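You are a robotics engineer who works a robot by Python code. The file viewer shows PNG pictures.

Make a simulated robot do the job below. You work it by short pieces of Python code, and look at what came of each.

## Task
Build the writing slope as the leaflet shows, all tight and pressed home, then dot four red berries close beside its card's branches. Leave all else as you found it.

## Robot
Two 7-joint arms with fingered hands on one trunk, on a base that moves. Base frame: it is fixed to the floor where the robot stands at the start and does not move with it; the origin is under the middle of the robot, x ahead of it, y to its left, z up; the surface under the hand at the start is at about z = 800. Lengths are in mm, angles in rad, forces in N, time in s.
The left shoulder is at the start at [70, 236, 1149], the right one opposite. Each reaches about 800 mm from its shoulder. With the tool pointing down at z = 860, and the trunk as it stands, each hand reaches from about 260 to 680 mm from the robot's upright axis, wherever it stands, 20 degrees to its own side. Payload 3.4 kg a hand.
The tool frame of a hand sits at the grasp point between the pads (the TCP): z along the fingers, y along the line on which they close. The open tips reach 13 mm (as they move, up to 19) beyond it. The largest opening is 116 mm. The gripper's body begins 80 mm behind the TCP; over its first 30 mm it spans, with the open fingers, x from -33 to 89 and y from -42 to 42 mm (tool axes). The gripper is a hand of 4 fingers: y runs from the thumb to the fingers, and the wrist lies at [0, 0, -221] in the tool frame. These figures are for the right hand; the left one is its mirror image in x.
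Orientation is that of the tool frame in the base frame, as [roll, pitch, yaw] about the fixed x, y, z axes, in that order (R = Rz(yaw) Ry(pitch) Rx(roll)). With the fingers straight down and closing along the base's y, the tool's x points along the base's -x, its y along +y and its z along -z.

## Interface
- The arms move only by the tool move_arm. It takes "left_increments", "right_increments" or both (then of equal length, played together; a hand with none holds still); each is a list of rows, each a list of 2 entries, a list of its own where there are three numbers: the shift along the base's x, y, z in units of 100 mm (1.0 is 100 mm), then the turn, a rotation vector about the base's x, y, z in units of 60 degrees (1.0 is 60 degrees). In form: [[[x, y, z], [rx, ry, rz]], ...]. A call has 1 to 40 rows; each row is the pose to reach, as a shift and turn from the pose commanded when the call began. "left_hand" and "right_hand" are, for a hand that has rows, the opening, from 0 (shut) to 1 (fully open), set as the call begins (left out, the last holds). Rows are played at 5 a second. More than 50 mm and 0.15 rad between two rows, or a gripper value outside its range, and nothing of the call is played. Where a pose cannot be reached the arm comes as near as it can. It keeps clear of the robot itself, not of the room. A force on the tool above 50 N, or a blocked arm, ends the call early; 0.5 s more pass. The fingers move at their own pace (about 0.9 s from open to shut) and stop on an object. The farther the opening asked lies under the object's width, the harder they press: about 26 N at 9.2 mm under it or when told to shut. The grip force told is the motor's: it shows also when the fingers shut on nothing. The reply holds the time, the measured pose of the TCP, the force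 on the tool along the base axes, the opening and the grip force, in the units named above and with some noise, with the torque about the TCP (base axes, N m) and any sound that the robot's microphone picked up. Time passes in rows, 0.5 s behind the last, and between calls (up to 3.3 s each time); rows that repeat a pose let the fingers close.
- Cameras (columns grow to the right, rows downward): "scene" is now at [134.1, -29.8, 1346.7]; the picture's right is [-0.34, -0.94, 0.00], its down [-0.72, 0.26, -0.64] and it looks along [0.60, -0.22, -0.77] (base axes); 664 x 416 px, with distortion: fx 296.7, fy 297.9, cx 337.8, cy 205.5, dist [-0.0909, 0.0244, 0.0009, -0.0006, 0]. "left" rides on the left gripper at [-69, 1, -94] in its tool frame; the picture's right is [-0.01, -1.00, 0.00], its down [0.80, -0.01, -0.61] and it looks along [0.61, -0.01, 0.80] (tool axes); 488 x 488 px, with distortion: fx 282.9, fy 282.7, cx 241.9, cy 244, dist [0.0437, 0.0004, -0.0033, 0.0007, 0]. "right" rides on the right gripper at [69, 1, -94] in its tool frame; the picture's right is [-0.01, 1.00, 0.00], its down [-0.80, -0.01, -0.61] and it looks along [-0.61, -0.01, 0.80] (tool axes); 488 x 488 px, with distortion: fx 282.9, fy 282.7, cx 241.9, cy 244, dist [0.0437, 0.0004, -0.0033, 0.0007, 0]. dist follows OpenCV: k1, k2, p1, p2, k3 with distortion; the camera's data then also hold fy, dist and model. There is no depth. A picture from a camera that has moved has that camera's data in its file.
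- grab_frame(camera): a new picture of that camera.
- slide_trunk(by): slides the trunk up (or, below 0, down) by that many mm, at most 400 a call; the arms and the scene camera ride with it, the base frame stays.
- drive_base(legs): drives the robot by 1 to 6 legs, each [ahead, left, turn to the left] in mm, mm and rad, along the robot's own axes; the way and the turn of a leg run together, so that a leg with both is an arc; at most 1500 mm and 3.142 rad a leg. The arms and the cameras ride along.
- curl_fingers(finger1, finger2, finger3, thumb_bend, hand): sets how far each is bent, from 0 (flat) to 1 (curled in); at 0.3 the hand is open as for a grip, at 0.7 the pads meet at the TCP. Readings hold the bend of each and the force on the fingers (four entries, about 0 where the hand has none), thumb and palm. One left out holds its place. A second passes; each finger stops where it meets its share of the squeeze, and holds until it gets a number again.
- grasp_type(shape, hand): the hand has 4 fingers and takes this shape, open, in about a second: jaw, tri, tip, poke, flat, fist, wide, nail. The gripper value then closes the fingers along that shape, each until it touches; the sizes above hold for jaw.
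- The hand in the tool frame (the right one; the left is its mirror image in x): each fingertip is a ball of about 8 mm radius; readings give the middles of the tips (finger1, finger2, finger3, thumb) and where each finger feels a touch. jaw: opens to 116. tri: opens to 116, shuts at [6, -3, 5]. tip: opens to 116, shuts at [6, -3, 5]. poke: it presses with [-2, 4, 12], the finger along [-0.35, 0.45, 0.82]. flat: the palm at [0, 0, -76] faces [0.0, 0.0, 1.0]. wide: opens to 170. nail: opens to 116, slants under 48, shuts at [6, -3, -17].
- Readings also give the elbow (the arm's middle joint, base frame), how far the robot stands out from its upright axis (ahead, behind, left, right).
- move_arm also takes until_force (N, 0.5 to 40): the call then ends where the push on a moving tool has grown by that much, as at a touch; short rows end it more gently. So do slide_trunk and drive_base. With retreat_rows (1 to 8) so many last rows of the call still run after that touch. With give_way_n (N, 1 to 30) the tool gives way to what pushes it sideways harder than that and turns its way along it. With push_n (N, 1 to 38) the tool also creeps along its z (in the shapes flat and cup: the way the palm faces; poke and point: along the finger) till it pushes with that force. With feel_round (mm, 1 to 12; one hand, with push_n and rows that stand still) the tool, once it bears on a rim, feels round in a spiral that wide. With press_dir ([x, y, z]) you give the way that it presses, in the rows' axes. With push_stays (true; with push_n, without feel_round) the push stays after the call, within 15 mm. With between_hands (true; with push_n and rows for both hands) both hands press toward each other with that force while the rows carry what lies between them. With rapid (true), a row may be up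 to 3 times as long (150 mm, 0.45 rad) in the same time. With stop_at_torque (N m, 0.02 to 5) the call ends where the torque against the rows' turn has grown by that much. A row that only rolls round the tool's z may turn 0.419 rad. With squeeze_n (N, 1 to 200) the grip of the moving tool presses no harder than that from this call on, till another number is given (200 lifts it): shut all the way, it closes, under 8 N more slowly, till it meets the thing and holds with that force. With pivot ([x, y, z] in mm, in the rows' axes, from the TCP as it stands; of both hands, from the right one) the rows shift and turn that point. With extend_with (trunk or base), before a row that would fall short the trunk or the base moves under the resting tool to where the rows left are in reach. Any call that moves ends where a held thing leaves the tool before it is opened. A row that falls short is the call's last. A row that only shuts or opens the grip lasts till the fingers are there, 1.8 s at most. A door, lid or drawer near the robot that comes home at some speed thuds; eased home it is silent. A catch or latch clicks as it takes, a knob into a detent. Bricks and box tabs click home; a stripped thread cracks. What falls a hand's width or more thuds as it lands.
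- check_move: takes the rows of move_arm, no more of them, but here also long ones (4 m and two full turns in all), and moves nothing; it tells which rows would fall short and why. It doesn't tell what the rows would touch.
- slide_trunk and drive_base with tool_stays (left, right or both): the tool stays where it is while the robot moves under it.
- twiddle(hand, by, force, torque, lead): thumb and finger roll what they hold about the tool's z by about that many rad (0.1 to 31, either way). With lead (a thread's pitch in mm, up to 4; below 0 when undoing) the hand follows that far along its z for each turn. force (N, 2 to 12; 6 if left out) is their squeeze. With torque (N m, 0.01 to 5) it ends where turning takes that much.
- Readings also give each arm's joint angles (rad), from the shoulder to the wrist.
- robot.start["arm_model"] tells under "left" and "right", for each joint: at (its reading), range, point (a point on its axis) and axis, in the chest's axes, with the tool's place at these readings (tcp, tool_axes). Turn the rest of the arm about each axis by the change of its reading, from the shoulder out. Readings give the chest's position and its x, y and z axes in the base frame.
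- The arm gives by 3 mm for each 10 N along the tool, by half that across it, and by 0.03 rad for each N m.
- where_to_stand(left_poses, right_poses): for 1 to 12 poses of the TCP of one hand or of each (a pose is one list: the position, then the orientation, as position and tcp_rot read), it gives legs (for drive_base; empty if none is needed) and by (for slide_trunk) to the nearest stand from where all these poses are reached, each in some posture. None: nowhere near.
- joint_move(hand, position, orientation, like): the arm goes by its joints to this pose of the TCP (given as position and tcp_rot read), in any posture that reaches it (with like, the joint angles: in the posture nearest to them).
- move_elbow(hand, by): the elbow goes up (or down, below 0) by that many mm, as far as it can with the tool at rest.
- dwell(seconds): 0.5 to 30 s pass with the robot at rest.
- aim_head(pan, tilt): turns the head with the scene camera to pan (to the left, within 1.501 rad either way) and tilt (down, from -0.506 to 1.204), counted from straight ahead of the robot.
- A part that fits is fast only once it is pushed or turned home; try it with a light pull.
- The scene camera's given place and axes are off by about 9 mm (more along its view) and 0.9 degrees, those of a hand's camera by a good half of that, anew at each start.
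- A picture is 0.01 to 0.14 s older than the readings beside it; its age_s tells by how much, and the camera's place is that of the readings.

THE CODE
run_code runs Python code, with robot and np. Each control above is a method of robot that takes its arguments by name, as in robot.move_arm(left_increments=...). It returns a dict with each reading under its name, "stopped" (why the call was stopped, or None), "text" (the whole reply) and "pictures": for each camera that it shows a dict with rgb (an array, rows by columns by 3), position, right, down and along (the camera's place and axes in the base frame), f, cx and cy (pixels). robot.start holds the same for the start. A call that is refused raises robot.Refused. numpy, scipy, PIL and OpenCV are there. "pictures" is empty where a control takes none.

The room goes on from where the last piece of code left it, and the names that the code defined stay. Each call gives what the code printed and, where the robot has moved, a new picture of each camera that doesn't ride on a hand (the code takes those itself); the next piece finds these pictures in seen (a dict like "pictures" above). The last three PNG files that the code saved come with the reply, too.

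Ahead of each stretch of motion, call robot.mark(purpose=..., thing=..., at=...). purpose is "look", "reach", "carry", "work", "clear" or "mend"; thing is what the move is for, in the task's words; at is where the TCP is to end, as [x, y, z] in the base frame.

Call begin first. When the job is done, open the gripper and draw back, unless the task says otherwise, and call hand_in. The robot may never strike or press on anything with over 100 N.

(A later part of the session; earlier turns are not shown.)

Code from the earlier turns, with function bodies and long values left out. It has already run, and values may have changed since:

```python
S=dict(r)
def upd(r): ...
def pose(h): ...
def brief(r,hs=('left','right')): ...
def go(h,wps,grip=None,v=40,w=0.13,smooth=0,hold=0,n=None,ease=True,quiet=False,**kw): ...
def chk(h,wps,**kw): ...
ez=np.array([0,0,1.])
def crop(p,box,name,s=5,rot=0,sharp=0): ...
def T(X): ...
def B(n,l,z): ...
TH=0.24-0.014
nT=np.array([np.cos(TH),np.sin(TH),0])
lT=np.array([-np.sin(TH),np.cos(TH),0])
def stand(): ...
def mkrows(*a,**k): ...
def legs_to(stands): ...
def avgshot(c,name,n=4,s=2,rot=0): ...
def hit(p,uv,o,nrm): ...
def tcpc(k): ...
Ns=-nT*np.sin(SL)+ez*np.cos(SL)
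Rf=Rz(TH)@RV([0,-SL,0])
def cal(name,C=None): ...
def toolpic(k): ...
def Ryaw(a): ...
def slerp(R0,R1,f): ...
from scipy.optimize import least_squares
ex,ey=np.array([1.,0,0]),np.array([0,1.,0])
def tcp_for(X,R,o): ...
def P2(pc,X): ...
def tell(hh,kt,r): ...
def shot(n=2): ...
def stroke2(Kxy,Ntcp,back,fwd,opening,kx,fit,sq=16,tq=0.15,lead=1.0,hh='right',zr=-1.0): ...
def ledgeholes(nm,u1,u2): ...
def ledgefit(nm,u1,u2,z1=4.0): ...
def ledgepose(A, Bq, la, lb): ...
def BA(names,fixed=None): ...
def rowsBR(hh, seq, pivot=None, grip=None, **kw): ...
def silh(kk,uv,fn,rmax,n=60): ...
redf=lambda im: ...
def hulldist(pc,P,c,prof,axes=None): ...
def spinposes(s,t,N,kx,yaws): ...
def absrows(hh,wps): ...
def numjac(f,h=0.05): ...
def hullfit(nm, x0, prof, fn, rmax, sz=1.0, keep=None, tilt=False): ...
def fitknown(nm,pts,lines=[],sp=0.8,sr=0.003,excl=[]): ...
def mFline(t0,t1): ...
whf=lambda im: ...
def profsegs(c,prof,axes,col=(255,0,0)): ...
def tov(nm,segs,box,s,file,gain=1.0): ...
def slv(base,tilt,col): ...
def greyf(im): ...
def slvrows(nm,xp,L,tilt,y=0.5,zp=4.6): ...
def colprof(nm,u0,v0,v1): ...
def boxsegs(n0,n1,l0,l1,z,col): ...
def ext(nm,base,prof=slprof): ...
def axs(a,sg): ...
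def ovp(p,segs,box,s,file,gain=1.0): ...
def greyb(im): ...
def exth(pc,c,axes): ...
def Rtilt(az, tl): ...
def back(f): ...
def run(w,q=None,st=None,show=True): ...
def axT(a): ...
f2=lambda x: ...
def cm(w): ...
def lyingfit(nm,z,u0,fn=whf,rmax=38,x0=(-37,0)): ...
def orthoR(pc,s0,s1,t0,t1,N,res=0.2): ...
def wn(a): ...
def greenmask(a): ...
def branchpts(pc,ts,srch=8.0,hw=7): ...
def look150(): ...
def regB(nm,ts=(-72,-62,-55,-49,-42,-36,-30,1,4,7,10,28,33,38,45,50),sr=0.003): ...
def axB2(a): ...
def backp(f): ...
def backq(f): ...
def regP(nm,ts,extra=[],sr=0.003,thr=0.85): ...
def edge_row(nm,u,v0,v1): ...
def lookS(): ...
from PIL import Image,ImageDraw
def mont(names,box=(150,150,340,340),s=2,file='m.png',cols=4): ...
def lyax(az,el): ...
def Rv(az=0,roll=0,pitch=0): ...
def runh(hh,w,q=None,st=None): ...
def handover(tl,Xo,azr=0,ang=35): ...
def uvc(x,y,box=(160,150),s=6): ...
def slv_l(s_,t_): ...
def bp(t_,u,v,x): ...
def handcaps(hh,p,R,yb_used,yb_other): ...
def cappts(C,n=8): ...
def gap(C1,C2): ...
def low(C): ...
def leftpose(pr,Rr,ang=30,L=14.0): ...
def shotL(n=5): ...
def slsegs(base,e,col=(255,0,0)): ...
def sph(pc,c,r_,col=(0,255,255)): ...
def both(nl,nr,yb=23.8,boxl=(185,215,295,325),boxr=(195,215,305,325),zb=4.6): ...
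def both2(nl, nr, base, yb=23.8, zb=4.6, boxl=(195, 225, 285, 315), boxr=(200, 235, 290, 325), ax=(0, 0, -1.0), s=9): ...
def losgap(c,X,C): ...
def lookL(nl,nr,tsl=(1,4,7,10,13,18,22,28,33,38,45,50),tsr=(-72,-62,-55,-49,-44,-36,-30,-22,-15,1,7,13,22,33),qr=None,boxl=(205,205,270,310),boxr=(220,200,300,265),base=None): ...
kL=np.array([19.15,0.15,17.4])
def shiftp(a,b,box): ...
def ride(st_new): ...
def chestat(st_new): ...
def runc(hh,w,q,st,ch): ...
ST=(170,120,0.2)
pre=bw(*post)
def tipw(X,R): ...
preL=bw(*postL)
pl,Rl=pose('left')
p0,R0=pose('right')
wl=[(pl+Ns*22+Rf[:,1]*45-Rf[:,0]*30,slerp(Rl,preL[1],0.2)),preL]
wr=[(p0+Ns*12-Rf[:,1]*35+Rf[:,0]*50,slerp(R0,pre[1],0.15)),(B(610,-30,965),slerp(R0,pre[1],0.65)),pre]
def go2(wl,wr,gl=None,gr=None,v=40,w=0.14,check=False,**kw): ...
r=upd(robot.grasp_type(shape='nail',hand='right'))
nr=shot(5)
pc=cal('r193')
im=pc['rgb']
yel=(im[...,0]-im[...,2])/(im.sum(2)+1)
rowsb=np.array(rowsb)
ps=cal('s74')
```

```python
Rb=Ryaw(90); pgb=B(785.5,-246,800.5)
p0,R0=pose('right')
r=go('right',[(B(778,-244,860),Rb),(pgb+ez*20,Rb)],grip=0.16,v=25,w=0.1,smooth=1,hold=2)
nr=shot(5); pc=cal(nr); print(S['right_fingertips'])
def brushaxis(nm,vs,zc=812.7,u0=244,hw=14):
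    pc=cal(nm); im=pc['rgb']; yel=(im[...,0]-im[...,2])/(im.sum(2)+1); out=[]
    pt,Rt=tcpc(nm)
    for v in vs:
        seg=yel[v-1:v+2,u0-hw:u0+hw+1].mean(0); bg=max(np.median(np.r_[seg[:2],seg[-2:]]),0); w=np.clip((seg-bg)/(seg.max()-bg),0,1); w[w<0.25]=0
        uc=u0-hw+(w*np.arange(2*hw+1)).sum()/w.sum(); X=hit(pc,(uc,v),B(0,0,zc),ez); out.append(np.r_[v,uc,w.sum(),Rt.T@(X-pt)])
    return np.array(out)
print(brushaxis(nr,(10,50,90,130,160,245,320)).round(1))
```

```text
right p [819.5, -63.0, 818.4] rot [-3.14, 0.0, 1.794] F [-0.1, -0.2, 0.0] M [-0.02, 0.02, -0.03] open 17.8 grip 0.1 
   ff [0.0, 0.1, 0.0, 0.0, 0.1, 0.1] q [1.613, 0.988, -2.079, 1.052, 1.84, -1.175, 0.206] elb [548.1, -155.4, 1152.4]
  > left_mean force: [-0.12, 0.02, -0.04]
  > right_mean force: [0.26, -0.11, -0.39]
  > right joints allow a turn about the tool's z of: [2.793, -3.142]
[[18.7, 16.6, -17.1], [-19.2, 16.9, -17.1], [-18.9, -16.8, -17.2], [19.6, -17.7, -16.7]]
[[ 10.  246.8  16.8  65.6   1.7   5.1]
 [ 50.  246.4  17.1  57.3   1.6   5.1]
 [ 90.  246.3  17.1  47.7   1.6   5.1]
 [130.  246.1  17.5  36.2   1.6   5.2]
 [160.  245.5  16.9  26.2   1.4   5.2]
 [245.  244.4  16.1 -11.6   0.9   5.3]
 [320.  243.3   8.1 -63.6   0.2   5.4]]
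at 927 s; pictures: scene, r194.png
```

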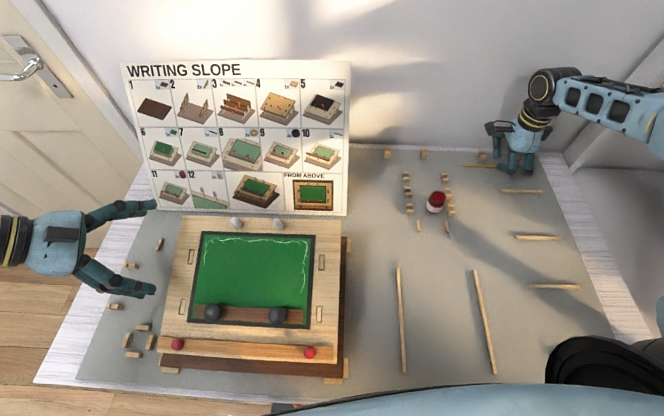

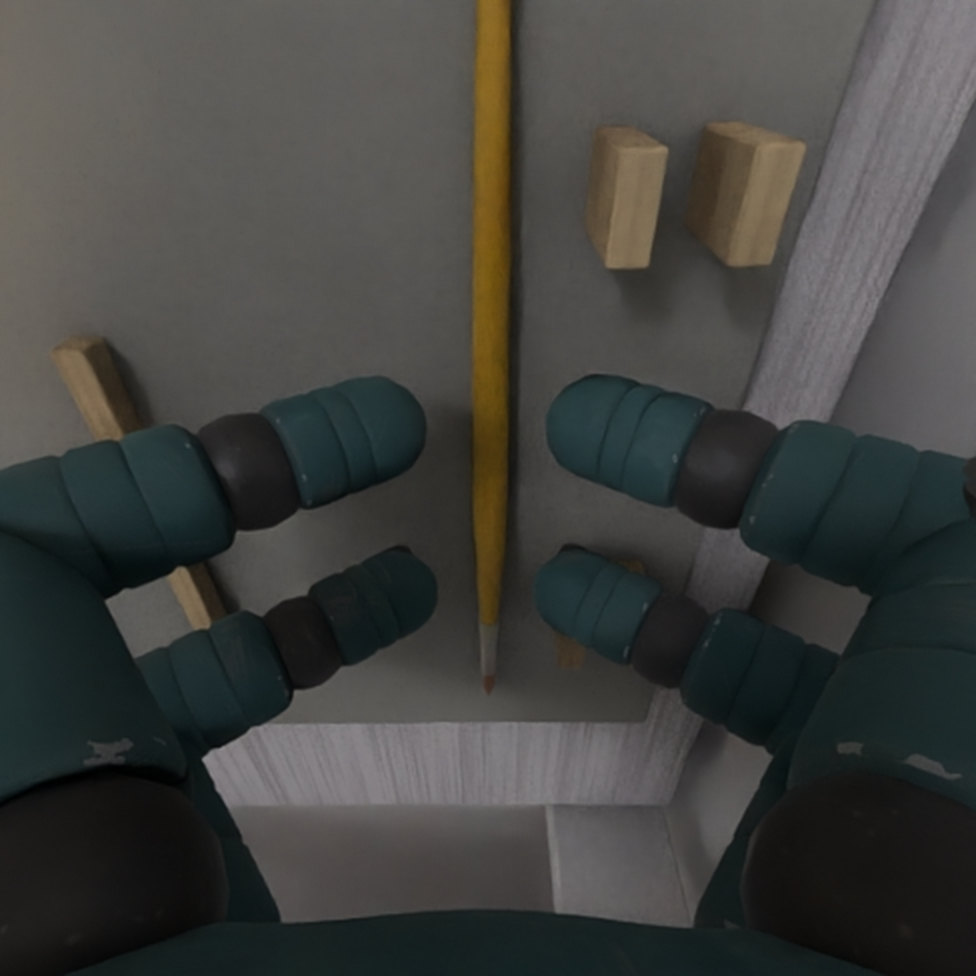

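```python
p0,R0=pose('right')
def rowsTR(hh,seq,grip=None,**kw):
    R=pose(hh)[1]
    rows=[[[float(v) for v in R@np.array(q[:3],float)/100],[float(v) for v in R@np.array(q[3:6] if len(q)>3 else (0,0,0),float)/(np.pi/3)]] for q in seq]
    a={hh+'_increments':rows}
    if grip is not None: a[hh+'_hand']=grip
    r=upd(robot.move_arm(**a,**kw)); brief(r,(hh,)); print('   T',T(pose(hh)[0]).round(1),r['stopped']); return r
r=rowsTR('right',[(0,1.1,z,0,0,0.01) for z in (2.5,6,9.5,12.5,14.5,16,17.2,18.4,19.6,20.8,22)],until_force=2.5)
r=rowsTR('right',[(0,0,0)]*5,push_n=4)
nr=shot(5); print(brushaxis(nr,(10,50,90,130,160,255,335)).round(1))
```

```text
STOPPED: stopped in row 11 (right hand): the force on the tool changed by as much as was asked; the commanded pose now lies on the row's line, as far along as the tool got
right p [821.4, -63.8, 799.6] rot [-3.14, 0.001, 1.786] F [0.6, 0.6, -0.3] M [-0.02, -0.04, 0.0] open 19.2 grip 0.1 
   ff [0.0, 0.0, 0.0, 0.0, 0.0, 0.1] q [1.597, 0.953, -2.131, 1.012, 1.89, -1.129, 0.192] elb [551.0, -148.2, 1145.9]
  > right joints allow a turn about the tool's z of: [2.793, -3.142]
  > stopped in row 11 (right hand): the force on the tool changed by as much as was asked; the commanded pose now lies on the row's line, as far along as the tool got
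   T [ 786.2 -246.2  799.6] stopped in row 11 (right hand): the force on the tool changed by as much as was asked; the commanded pose now lies on the row's line, as far along as the tool got
right p [821.1, -63.8, 799.4] rot [-3.14, -0.001, 1.786] F [-0.3, -1.1, 4.4] M [0.04, 0.04, 0.01] open 18.3 grip 0.0 
   ff [1.2, 0.0, 0.2, 0.1, 2.8, 0.1] q [1.592, 0.949, -2.128, 1.005, 1.892, -1.129, 0.188] elb [554.1, -148.6, 1143.6]
  > left_mean force: [0.1, 0.09, 0.03]
  > right_mean force: [0.39, -0.63, 3.44]
  > right_touch: [[17.4, 15.0, -8.3], -, -, [15.5, -15.0, -7.9]]
  > right joints allow a turn about the tool's z of: [2.793, -3.142]
   T [ 785.9 -246.2  799.4] None
[[ 10.  241.5  18.7  65.3   0.3 -12.5]
 [ 50.  242.3  19.4  58.5   0.5 -12.5]
 [ 90.  242.3  19.4  50.6   0.4 -12.4]
 [130.  242.7  20.1  41.2   0.5 -12.4]
 [160.  242.1  19.1  33.    0.2 -12.4]
 [255.  243.4  17.8  -2.6   0.4 -12.3]
 [335.  243.6   9.  -51.8   0.3 -12.2]]
at 932 s; pictures: scene, r195.png
```

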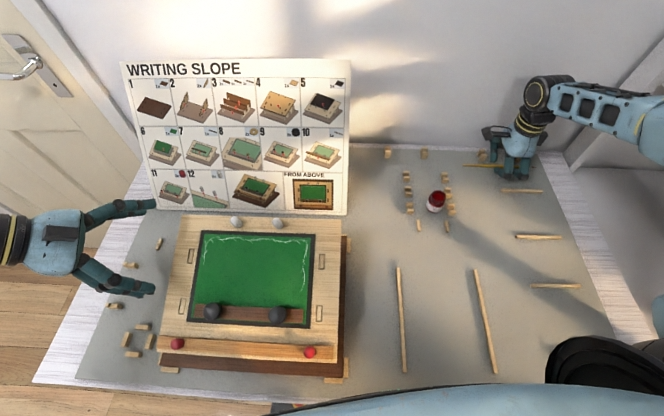

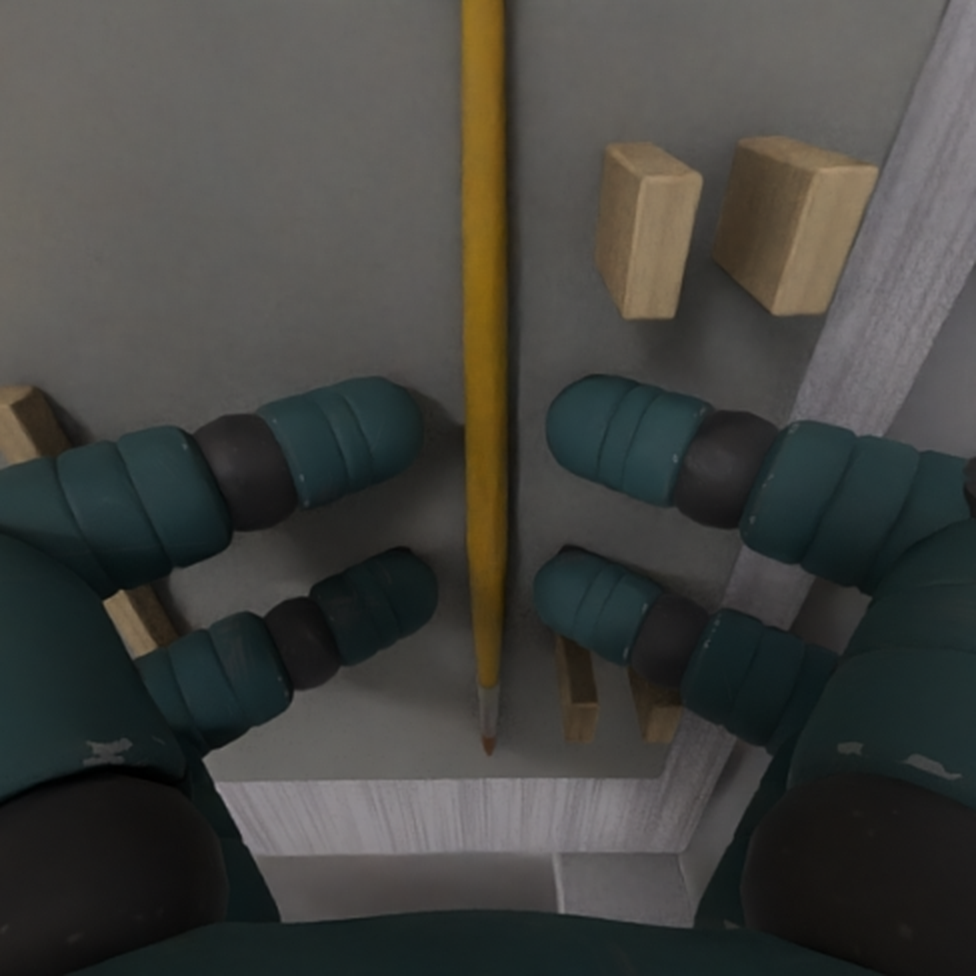

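```python
r=rowsTR('right',[(0,0,0,0,-0.006,0)]*6,grip=0.0,squeeze_n=6,push_n=5)
print(S['right_fingertips'])
nr=shot(4); crop(cal(nr),(180,160,310,400),'c.png',s=4)
```

```text
right p [821.3, -63.4, 799.4] rot [-3.14, 0.009, 1.786] F [0.3, 0.9, 4.3] M [-0.03, -0.05, 0.0] open 0.7 grip 4.9 
   ff [1.8, 3.5, 3.5, 0.0, 2.0, 0.0] q [1.593, 0.948, -2.129, 1.009, 1.883, -1.129, 0.197] elb [554.1, -145.7, 1145.5]
  > left_mean force: [0.0, -0.31, 0.05]
  > right_mean force: [0.12, -0.11, 4.75]
  > right_touch: [[17.0, 2.6, -12.6], [-18.2, 3.5, -13.4], [-17.3, -3.0, -14.1], [16.4, -1.8, -13.2]]
  > right joints allow a turn about the tool's z of: [2.793, -3.142]
   T [ 786.2 -245.8  799.4] None
[[19.2, 7.2, -18.5], [-18.8, 6.7, -18.9], [-19.6, -7.0, -18.6], [19.2, -6.8, -19.0]]
at 933 s; pictures: scene, r196.png, c.png
```

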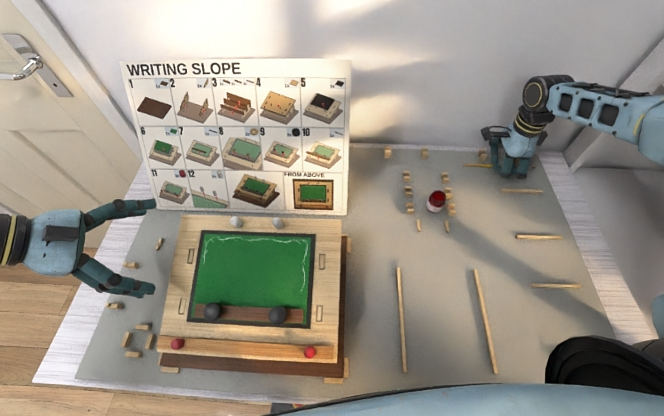

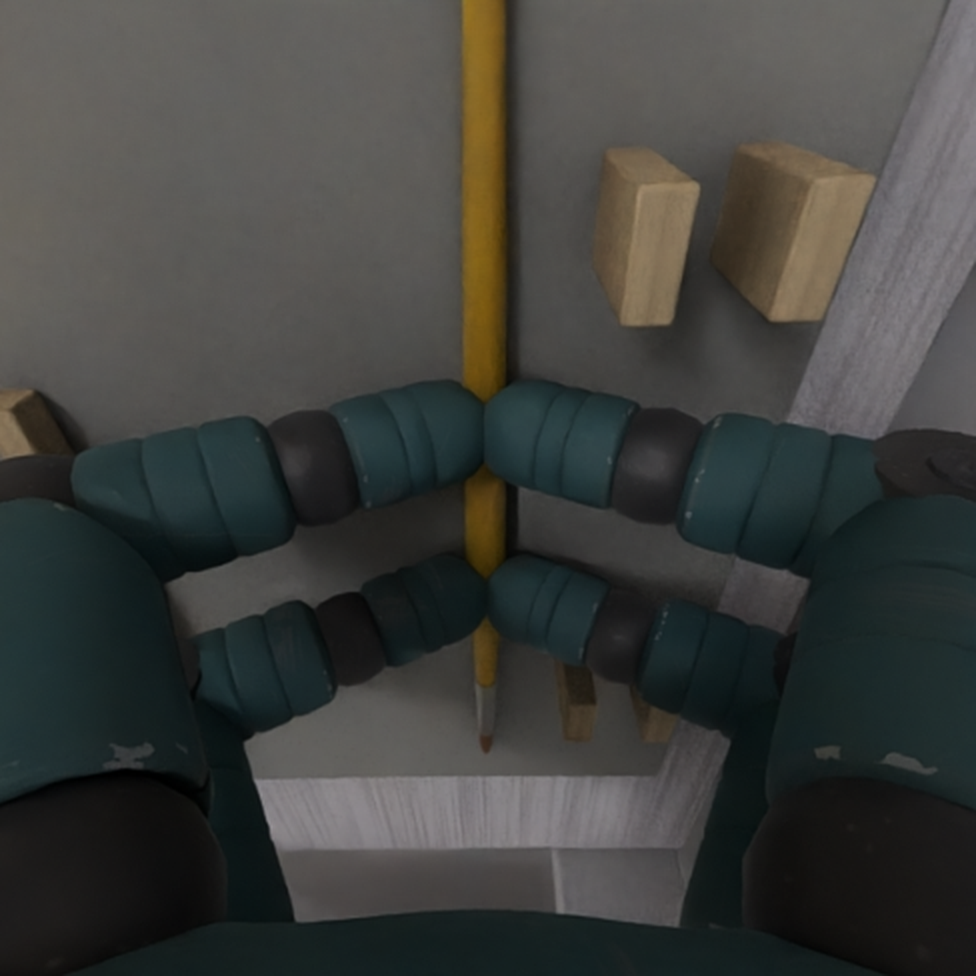

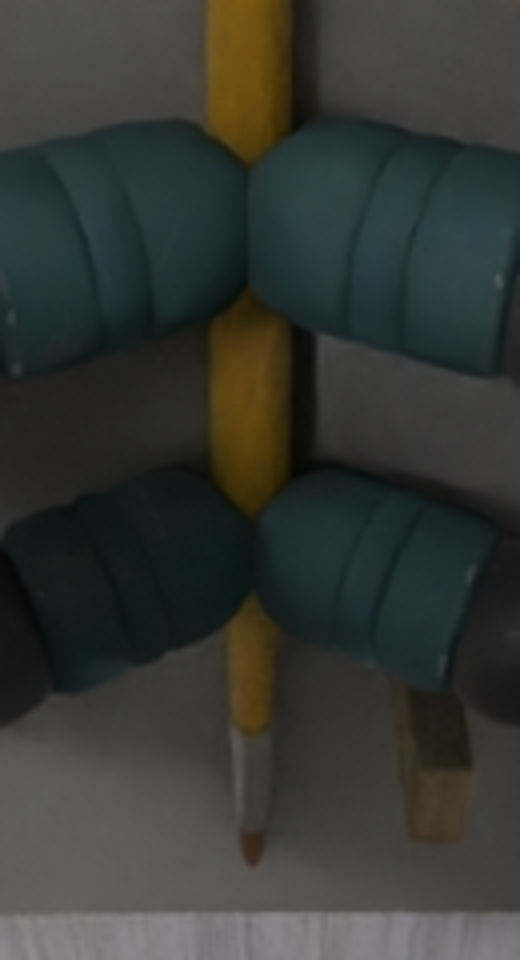

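```python
robot.mark(purpose='carry',thing='brush',at=[float(v) for v in pose('right')[0]+ez*28])
r=rowsTR('right',[(0,0,-z) for z in (1.5,3.5,6,10,16,23,29,29)])
print(S['right_fingertips'])
nr=shot(6); crop(cal(nr),(180,160,310,400),'c.png',s=4)
avgshot('scene','s75',n=6); crop(cal('s75'),(450,120,580,200),'c2.png',s=8,sharp=0.5)
```

```text
right p [821.0, -61.7, 827.7] rot [-3.14, 0.007, 1.786] F [0.2, -1.2, 0.5] M [-0.02, 0.03, -0.01] open 0.0 grip 6.4 
   ff [2.8, 3.0, 2.8, 0.1, 3.0, 0.1] q [1.662, 0.99, -2.117, 1.068, 1.848, -1.19, 0.223] elb [548.9, -157.0, 1154.8]
  > right_touch: [[19.6, 3.2, -10.3], [-16.7, 3.1, -10.2], [-16.5, -3.2, -9.7], [16.6, -2.9, -9.7]]
  > right joints allow a turn about the tool's z of: [2.793, -3.142]
   T [ 786.3 -244.1  827.7] None
[[19.2, 7.2, -18.5], [-19.5, 7.0, -17.8], [-19.4, -6.4, -18.1], [18.6, -6.0, -18.2]]
at 935 s; pictures: scene, c.png, s75.png, c2.png
```

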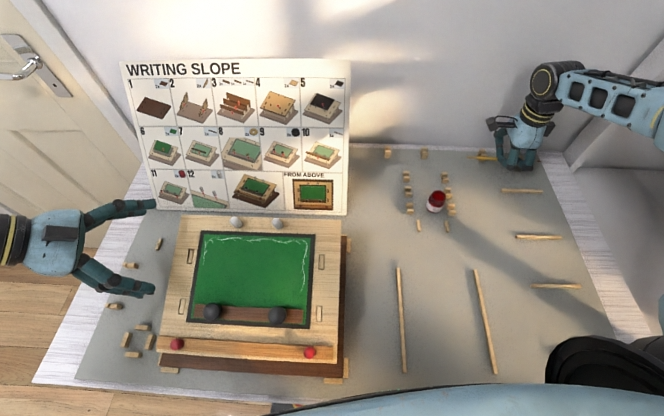

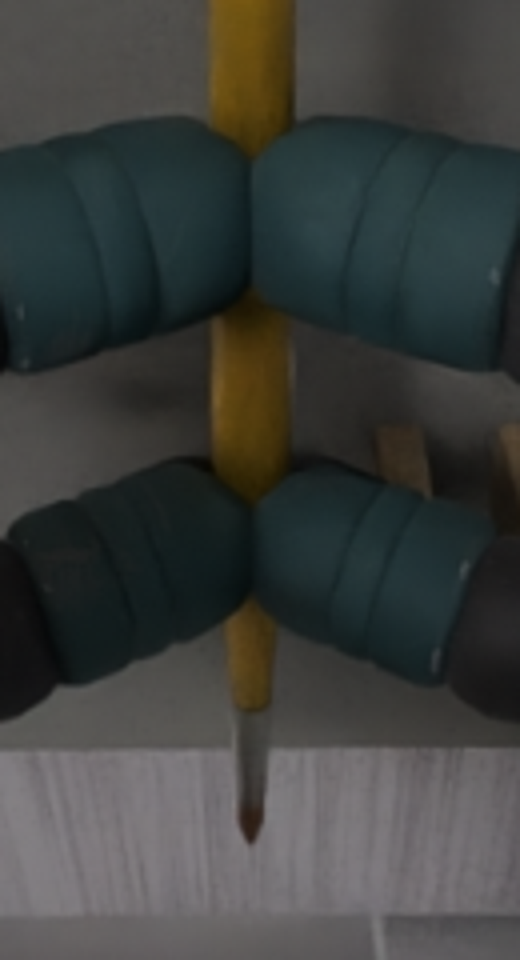

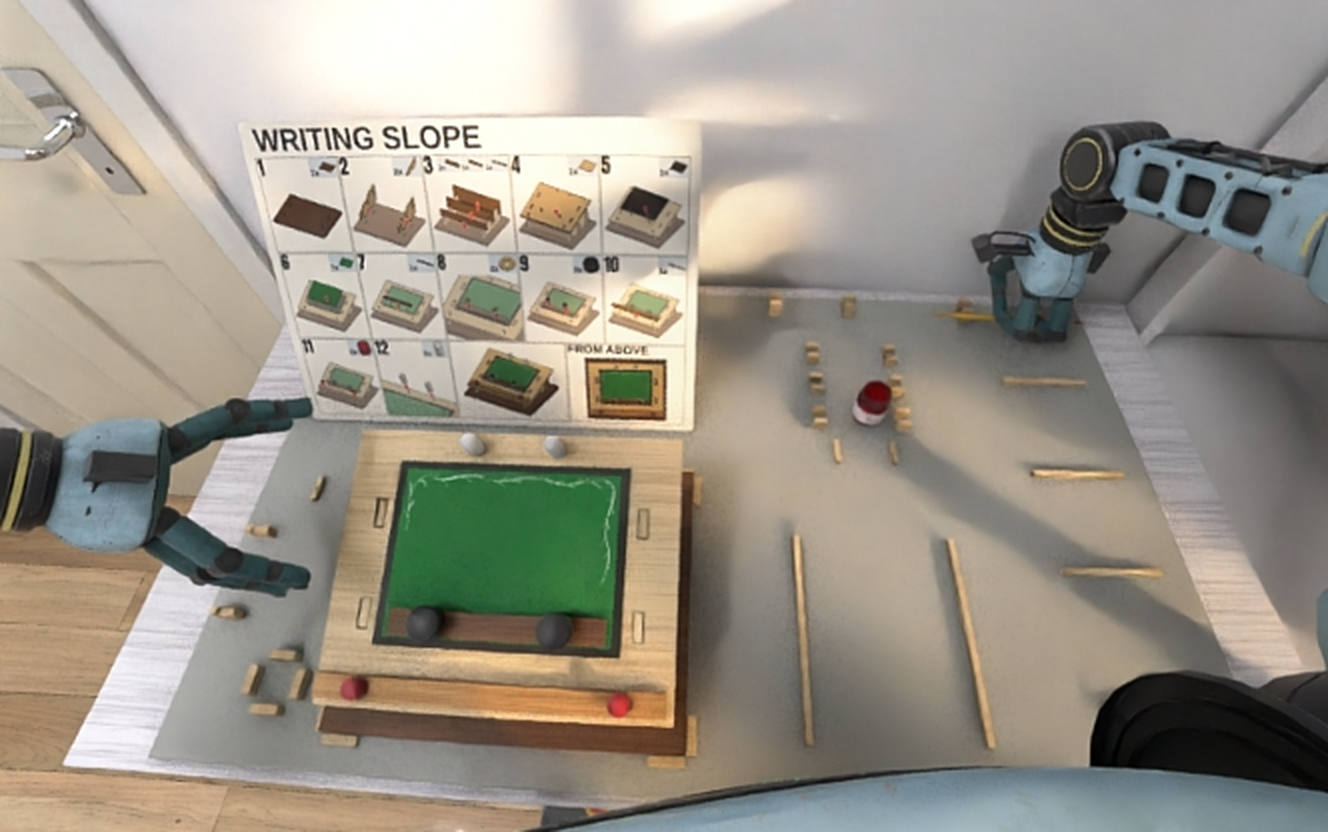

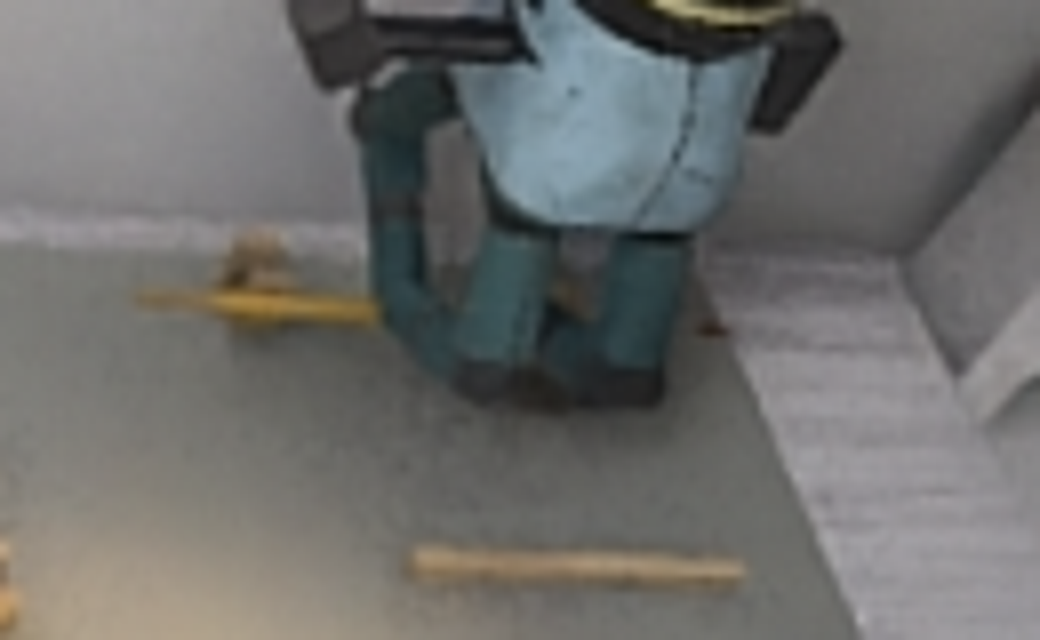

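```python
def tiprow(nm,u0=243,v0=355,v1=390):
    im=cal(nm)['rgb']; red=(im[...,0]-im[...,1])/(im.sum(2)+1)
    sub=red[v0:v1,u0-8:u0+9]; bg=np.median(sub); w=np.clip(sub-bg,0,None); w[w<0.25*w.max()]=0
    vv,uu=np.mgrid[v0:v1,u0-8:u0+9]; pr_=w.max(1)/w.max()
    return round((w*uu).sum()/w.sum(),2),round((w*vv).sum()/w.sum(),2),pr_.round(1).tolist()
for n_ in ('r195','r196','r197'): print(n_,tiprow(n_))
for n_,uv in (('r194',(244.3,347.3)),('r195',(244.5,378)),('r196',(242.8,376.5))):
    pt,Rt=tcpc(n_); X=hit(cal(n_),uv,B(0,0,812.7),ez); print(n_,T(X).round(1),(Rt.T@(X-pt)).round(1))
tp=toolpic('r197')
for x in (-88,-89,-90): print(x,hit(tp,(242.3,371.3),np.array([x,0,0.]),ex).round(1))
for z in (-13,-12,-11,-10): print(z,hit(tp,(242.3,337.2),np.array([0,0,z*1.]),ez).round(1),'was',hit(toolpic('r196'),(242.5,342.8),np.array([0,0,-12.7]),ez).round(1))
mont(['r177'],box=(255,318,300,368),s=12,cols=1,file='m1.png'); mont(['l72','l73','l75'],box=(270,322,330,392),s=8,cols=3,file='m2.png')
```

```text
r195 (np.float64(243.86), np.float64(371.48), [0.0, 0.0, 0.0, 0.0, 0.0, 0.0, 0.0, 0.0, 0.0, 0.0, 0.0, 0.0, 0.3, 0.5, 0.8, 1.0, 1.0, 1.0, 1.0, 0.9, 0.7, 0.6, 0.4, 0.0, 0.0, 0.0, 0.0, 0.0, 0.0, 0.0, 0.0, 0.0, 0.0, 0.0, 0.0])
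r196 (np.float64(242.44), np.float64(370.83), [0.0, 0.0, 0.0, 0.0, 0.0, 0.0, 0.0, 0.0, 0.0, 0.0, 0.0, 0.0, 0.4, 0.7, 1.0, 1.0, 1.0, 0.9, 0.9, 0.9, 0.7, 0.3, 0.0, 0.0, 0.0, 0.0, 0.0, 0.0, 0.0, 0.0, 0.0, 0.0, 0.0, 0.0, 0.0])
r197 (np.float64(242.24), np.float64(364.75), [0.0, 0.0, 0.0, 0.0, 0.0, 0.0, 0.4, 0.6, 0.9, 1.0, 1.0, 0.9, 0.9, 0.9, 0.8, 0.3, 0.0, 0.0, 0.0, 0.0, 0.0, 0.0, 0.0, 0.0, 0.0, 0.0, 0.0, 0.0, 0.0, 0.0, 0.0, 0.0, 0.0, 0.0, 0.0])
r194 [ 785.1 -334.4  812.7] [-89.7   0.7   5.5]
r195 [ 785.1 -336.8  812.7] [-91.8   0.6 -12.1]
r196 [ 782.8 -334.4  812.7] [-90.6  -0.3 -11.8]
-88 [-88.   -0.6 -10.3]
-89 [-89.   -0.6  -9.7]
-90 [-90.   -0.6  -9.2]
-13 [-52.3  -0.3 -13. ] was [-57.3  -0.2 -12.7]
-12 [-53.8  -0.3 -12. ] was [-57.3  -0.2 -12.7]
-11 [-55.3  -0.3 -11. ] was [-57.3  -0.2 -12.7]
-10 [-56.8  -0.3 -10. ] was [-57.3  -0.2 -12.7]
at 935 s; pictures: m1.png, m2.png
```

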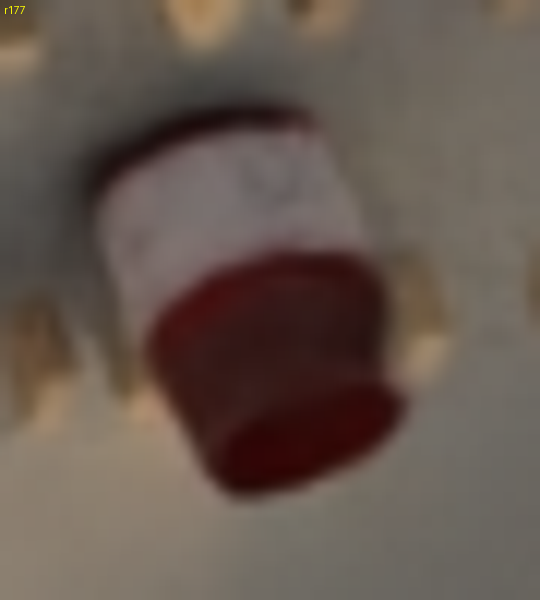

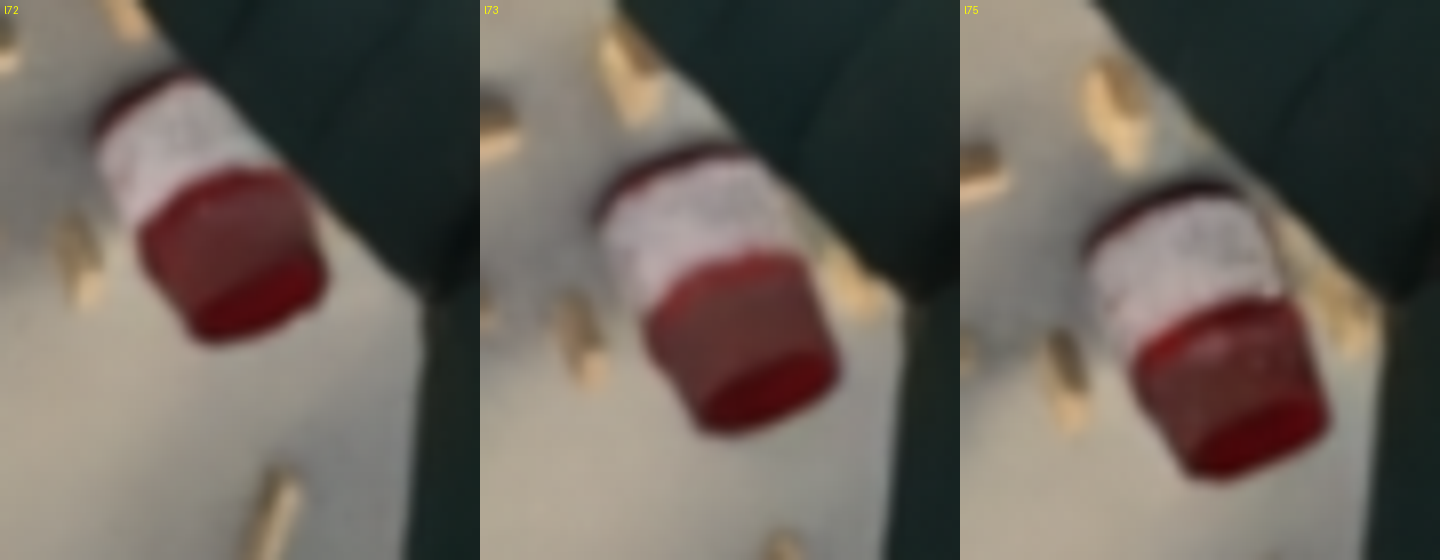

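```python
kb=np.array([-89.,-0.5,-9.7])
def tipw(X,R): return (tcp_for(X,R,kb),R)
p0,R0=pose('right'); print(T(p0+R0@kb).round(1))
W1=[tipw(B(775,-305,850),Rtilt(93,14)),tipw(B(745,-225,850),Rtilt(105,48))]
W2=[tipw(B(690,-110,885),Rtilt(102,64)),tipw(B(663,-55,885),Rtilt(100,72))]
q_,st=run(W1+W2)
pL,RL=W1[-1]; print('pot at',P2(toolpic('r197'),RL.T@(B(663,-55,850)-pL)).round(),'cam',T(pL+RL@np.array([69,0,-94.])).round())
r=chk('right',W1+W2,v=14,w=0.07,smooth=1)
```

```text
[ 784.9 -333.   838. ]
   [ 1.52  1.11 -1.78  1.12  1.91 -1.31  0.08] [0.01 0.64] [ 478. -298. 1144.] wrist [ 774. -270. 1077.]
   [ 1.16  1.11 -1.26  0.96  2.27 -1.64 -0.27] [0.01 0.36] [ 471. -299. 1106.] wrist [ 771. -319. 1058.]
   [ 0.83  1.25 -0.94  1.44  2.5  -1.42 -0.05] [0.01 0.37] [ 428. -328. 1096.] wrist [ 722. -257. 1058.]
   [ 0.59  1.26 -0.76  1.61  2.59 -1.26 -0.04] [0.02 0.28] [ 412. -333. 1082.] wrist [ 694. -226. 1035.]
pot at [[188.  77.]] cam [ 734. -183. 1024.]
26 rows: every row is in reach
right fingertips at the last pose, as now bent (base frame): [[656.0, 120.0, 991.0], [660.0, 110.0, 954.0], [647.0, 104.0, 954.0], [643.0, 116.0, 990.0]]
at 935 s; pictures: scene
```

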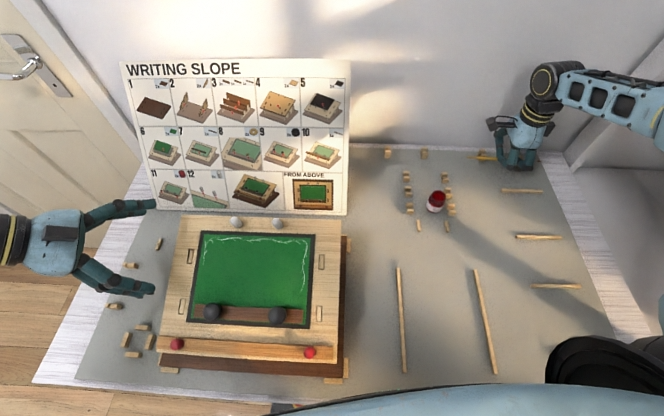

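```python
robot.mark(purpose='carry',thing='brush to the red paint',at=[float(v) for v in W2[-1][0]])
r=go('right',W1,v=12,w=0.07,smooth=1)
print(T(np.array(S['right_elbow'])).round())
nr=shot(6); print(tiprow(nr)[:2]); crop(cal(nr),(148,37,228,127),'c.png',s=10)
```

```text
right p [746.7, 6.0, 909.2] rot [3.136, -0.838, 2.055] F [0.0, 1.3, 0.1] M [0.0, 0.0, 0.02] open 0.0 grip 6.5 
   ff [2.2, 2.4, 2.4, 0.0, 2.0, 0.0] q [1.527, 1.131, -1.864, 0.988, 2.555, -1.536, -0.363] elb [529.0, -189.7, 1141.9]
  > right_touch: [[19.5, 2.4, -11.2], [-16.4, 4.3, -9.8], [-15.9, -3.0, -9.8], [18.0, -3.3, -9.9]]
  > right joints allow a turn about the tool's z of: [3.491, -2.618]
[ 473. -303. 1142.]
(np.float64(242.52), np.float64(365.17))
at 938 s; pictures: scene, r198.png, c.png
```

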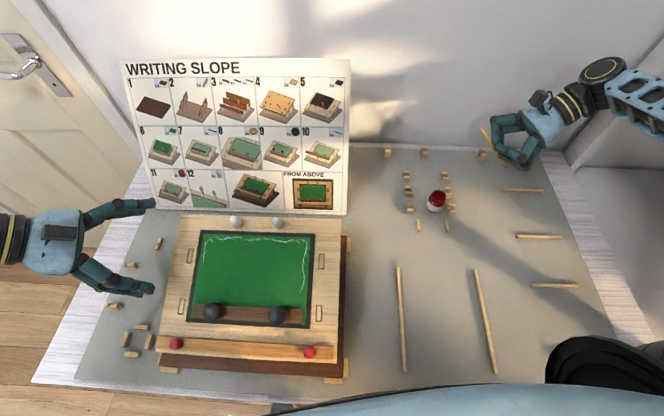

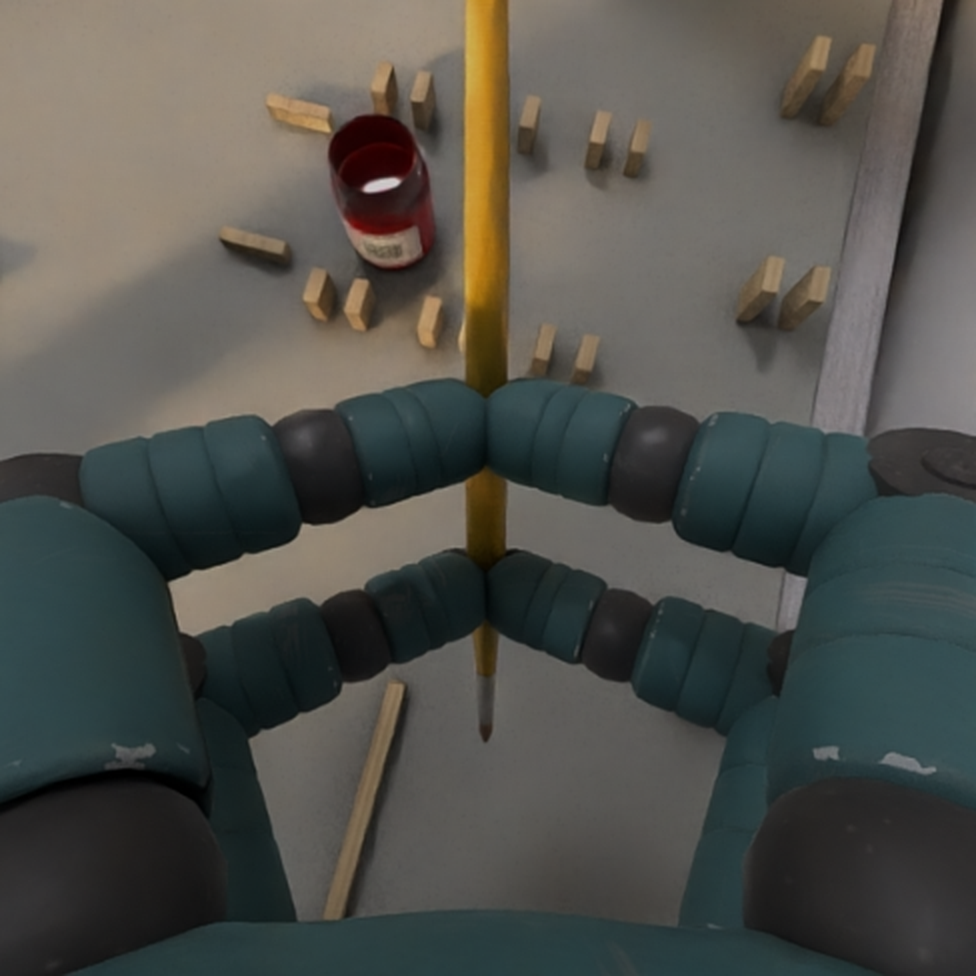

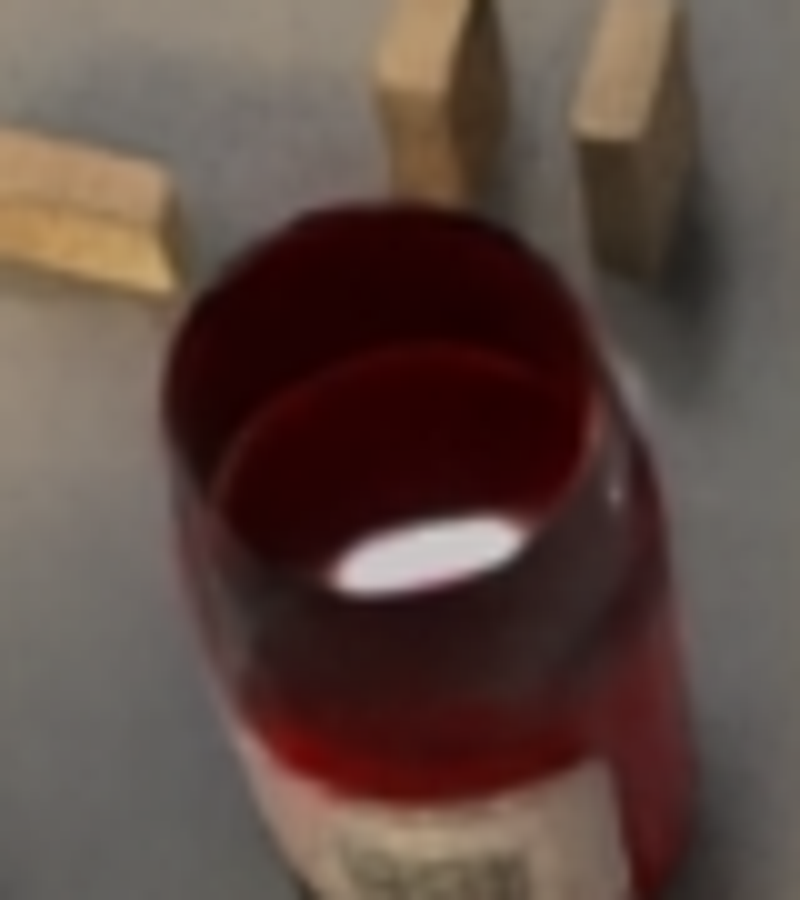

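```python
pc=cal('r198')
def uvq(x,y): return (148+(x+0.5)/10-0.5,37+(y+0.5)/10-0.5)
rim=[uvq(*p) for p in ((162,400),(190,305),(300,213),(385,200),(470,212),(560,272),(598,350),(600,420),(545,520),(450,580),(365,597),(270,572),(195,500))]
def fitc(P,z):
    X=np.array([T(hit(pc,u,B(0,0,z),ez))[:2] for u in P]); s_=least_squares(lambda x:np.linalg.norm(X-x[:2],axis=1)-x[2],[663,-55,15]); return s_.x.round(1),abs(s_.fun).mean().round(2)
for z in (846,850,854,858): print('rim',z,fitc(rim,z))
foot=[(180,129.5),(188,133.3),(196,134.3),(204,132.7),(212,128),(217.3,120)]
print('foot',fitc(foot,809),fitc(foot,811))
ring=[uvq(*p) for p in ((215,495),(255,415),(330,365),(430,343),(520,358),(580,392))]
for z in (830,834,838,842): print('ring',z,fitc(ring,z))
band=[uvq(*p) for p in ((250,700),(300,728),(380,738),(470,728),(560,700),(640,650))]
for z in (828,832,836,840): print('band',z,fitc(band,z))
jar=lambda c,pr_,col:profsegs(B(c[0],c[1],0),pr_,(nT,lT,ez),col)
c=fitc(rim,850)[0]
ovp(pc,jar(c,[(c[2],850),(18,809)],(0,255,255))+jar(c,[(17,833)],(255,255,0)),(148,45,228,145),9,'o.png',2.0)
```

```text
rim 846 (array([660.3, -52.1,  14.9]), np.float64(0.15))
rim 850 (array([662.1, -55.2,  14.5]), np.float64(0.14))
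rim 854 (array([663.8, -58.3,  14.2]), np.float64(0.14))
rim 858 (array([665.5, -61.4,  13.8]), np.float64(0.14))
foot (array([660.9, -52.8,  19.1]), np.float64(0.07)) (array([661.6, -54.1,  19. ]), np.float64(0.07))
ring 830 (array([660.2, -50.5,  16.5]), np.float64(0.1))
ring 834 (array([661.7, -53.4,  16.1]), np.float64(0.1))
ring 838 (array([663.3, -56.2,  15.8]), np.float64(0.1))
ring 842 (array([664.9, -59.1,  15.4]), np.float64(0.1))
band 828 (array([655.2, -40.3,  25.2]), np.float64(0.2))
band 832 (array([656.9, -43.4,  24.7]), np.float64(0.2))
band 836 (array([658.5, -46.4,  24.1]), np.float64(0.19))
band 840 (array([660.2, -49.5,  23.6]), np.float64(0.19))
at 938 s; pictures: o.png
```

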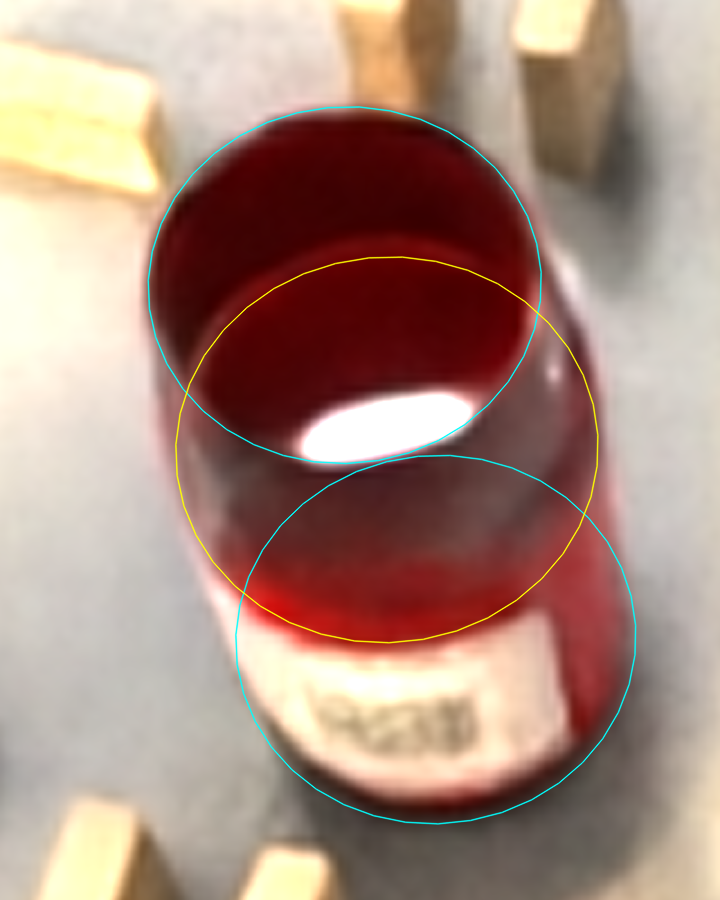

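```python
Rd=Rtilt(100,74); Xdip=B(661.3,-53.5,828)-Rd[:,0]*0-(Rd[:,0]*np.array([1,1,0]))*10
Xh=Xdip+Rd[:,0]*32
print(T(Xdip).round(1),T(Xh).round(1))
W2=[tipw(B(700,-125,880),Rtilt(102,63)),tipw(Xh+Rd[:,0]*18,Rd),tipw(Xh,Rd)]
r=go('right',W2,v=16,w=0.07,smooth=1,hold=2)
print(T(np.array(S['right_elbow'])).round())
nr=shot(5); avgshot('scene','s76',n=6); print(tiprow(nr)[:2])
pt,Rt=tcpc(nr); print('tip',T(pt+Rt@kb).round(1))
c=(661.3,-53.5)
sg=jar(c,[(14.7,848)],(0,255,255))+jar(c,[(16.1,834)],(255,255,0))+[((0,255,0),[pt+Rt@kb,pt+Rt@kb-Rt[:,0]*32])]
a=ovp(cal(nr),sg,(200,335,290,425),9,None,1.6); b=ovp(cal('s76'),sg,(414,172,459,217),18,None,1.1); Image.fromarray(np.hstack([a,b])).save('o.png')
```

```text
[661.8 -56.2 828. ] [660.2 -47.5 858.8]
right p [640.6, 134.4, 940.6] rot [-3.139, -1.293, 1.976] F [1.3, -0.2, -0.5] M [0.02, 0.01, -0.02] open 0.0 grip 6.0 
   ff [2.1, 2.2, 2.0, 0.0, 1.9, 0.0] q [1.194, 1.3, -1.592, 1.581, 2.876, -1.178, -0.307] elb [494.4, -225.3, 1118.9]
  > left_mean force: [-0.47, 0.25, 0.13]
  > right_mean force: [0.51, 0.02, -0.38]
  > right_touch: [[19.1, 2.8, -10.5], [-16.9, 4.1, -10.2], [-16.9, -3.0, -9.6], [17.9, -2.1, -10.1]]
  > right joints allow a turn about the tool's z of: [3.142, -2.793]
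[ 431. -330. 1119.]
(np.float64(243.49), np.float64(381.58))
tip [659.9 -46.7 857.4]
at 942 s; pictures: scene, r199.png, s76.png, o.png
```

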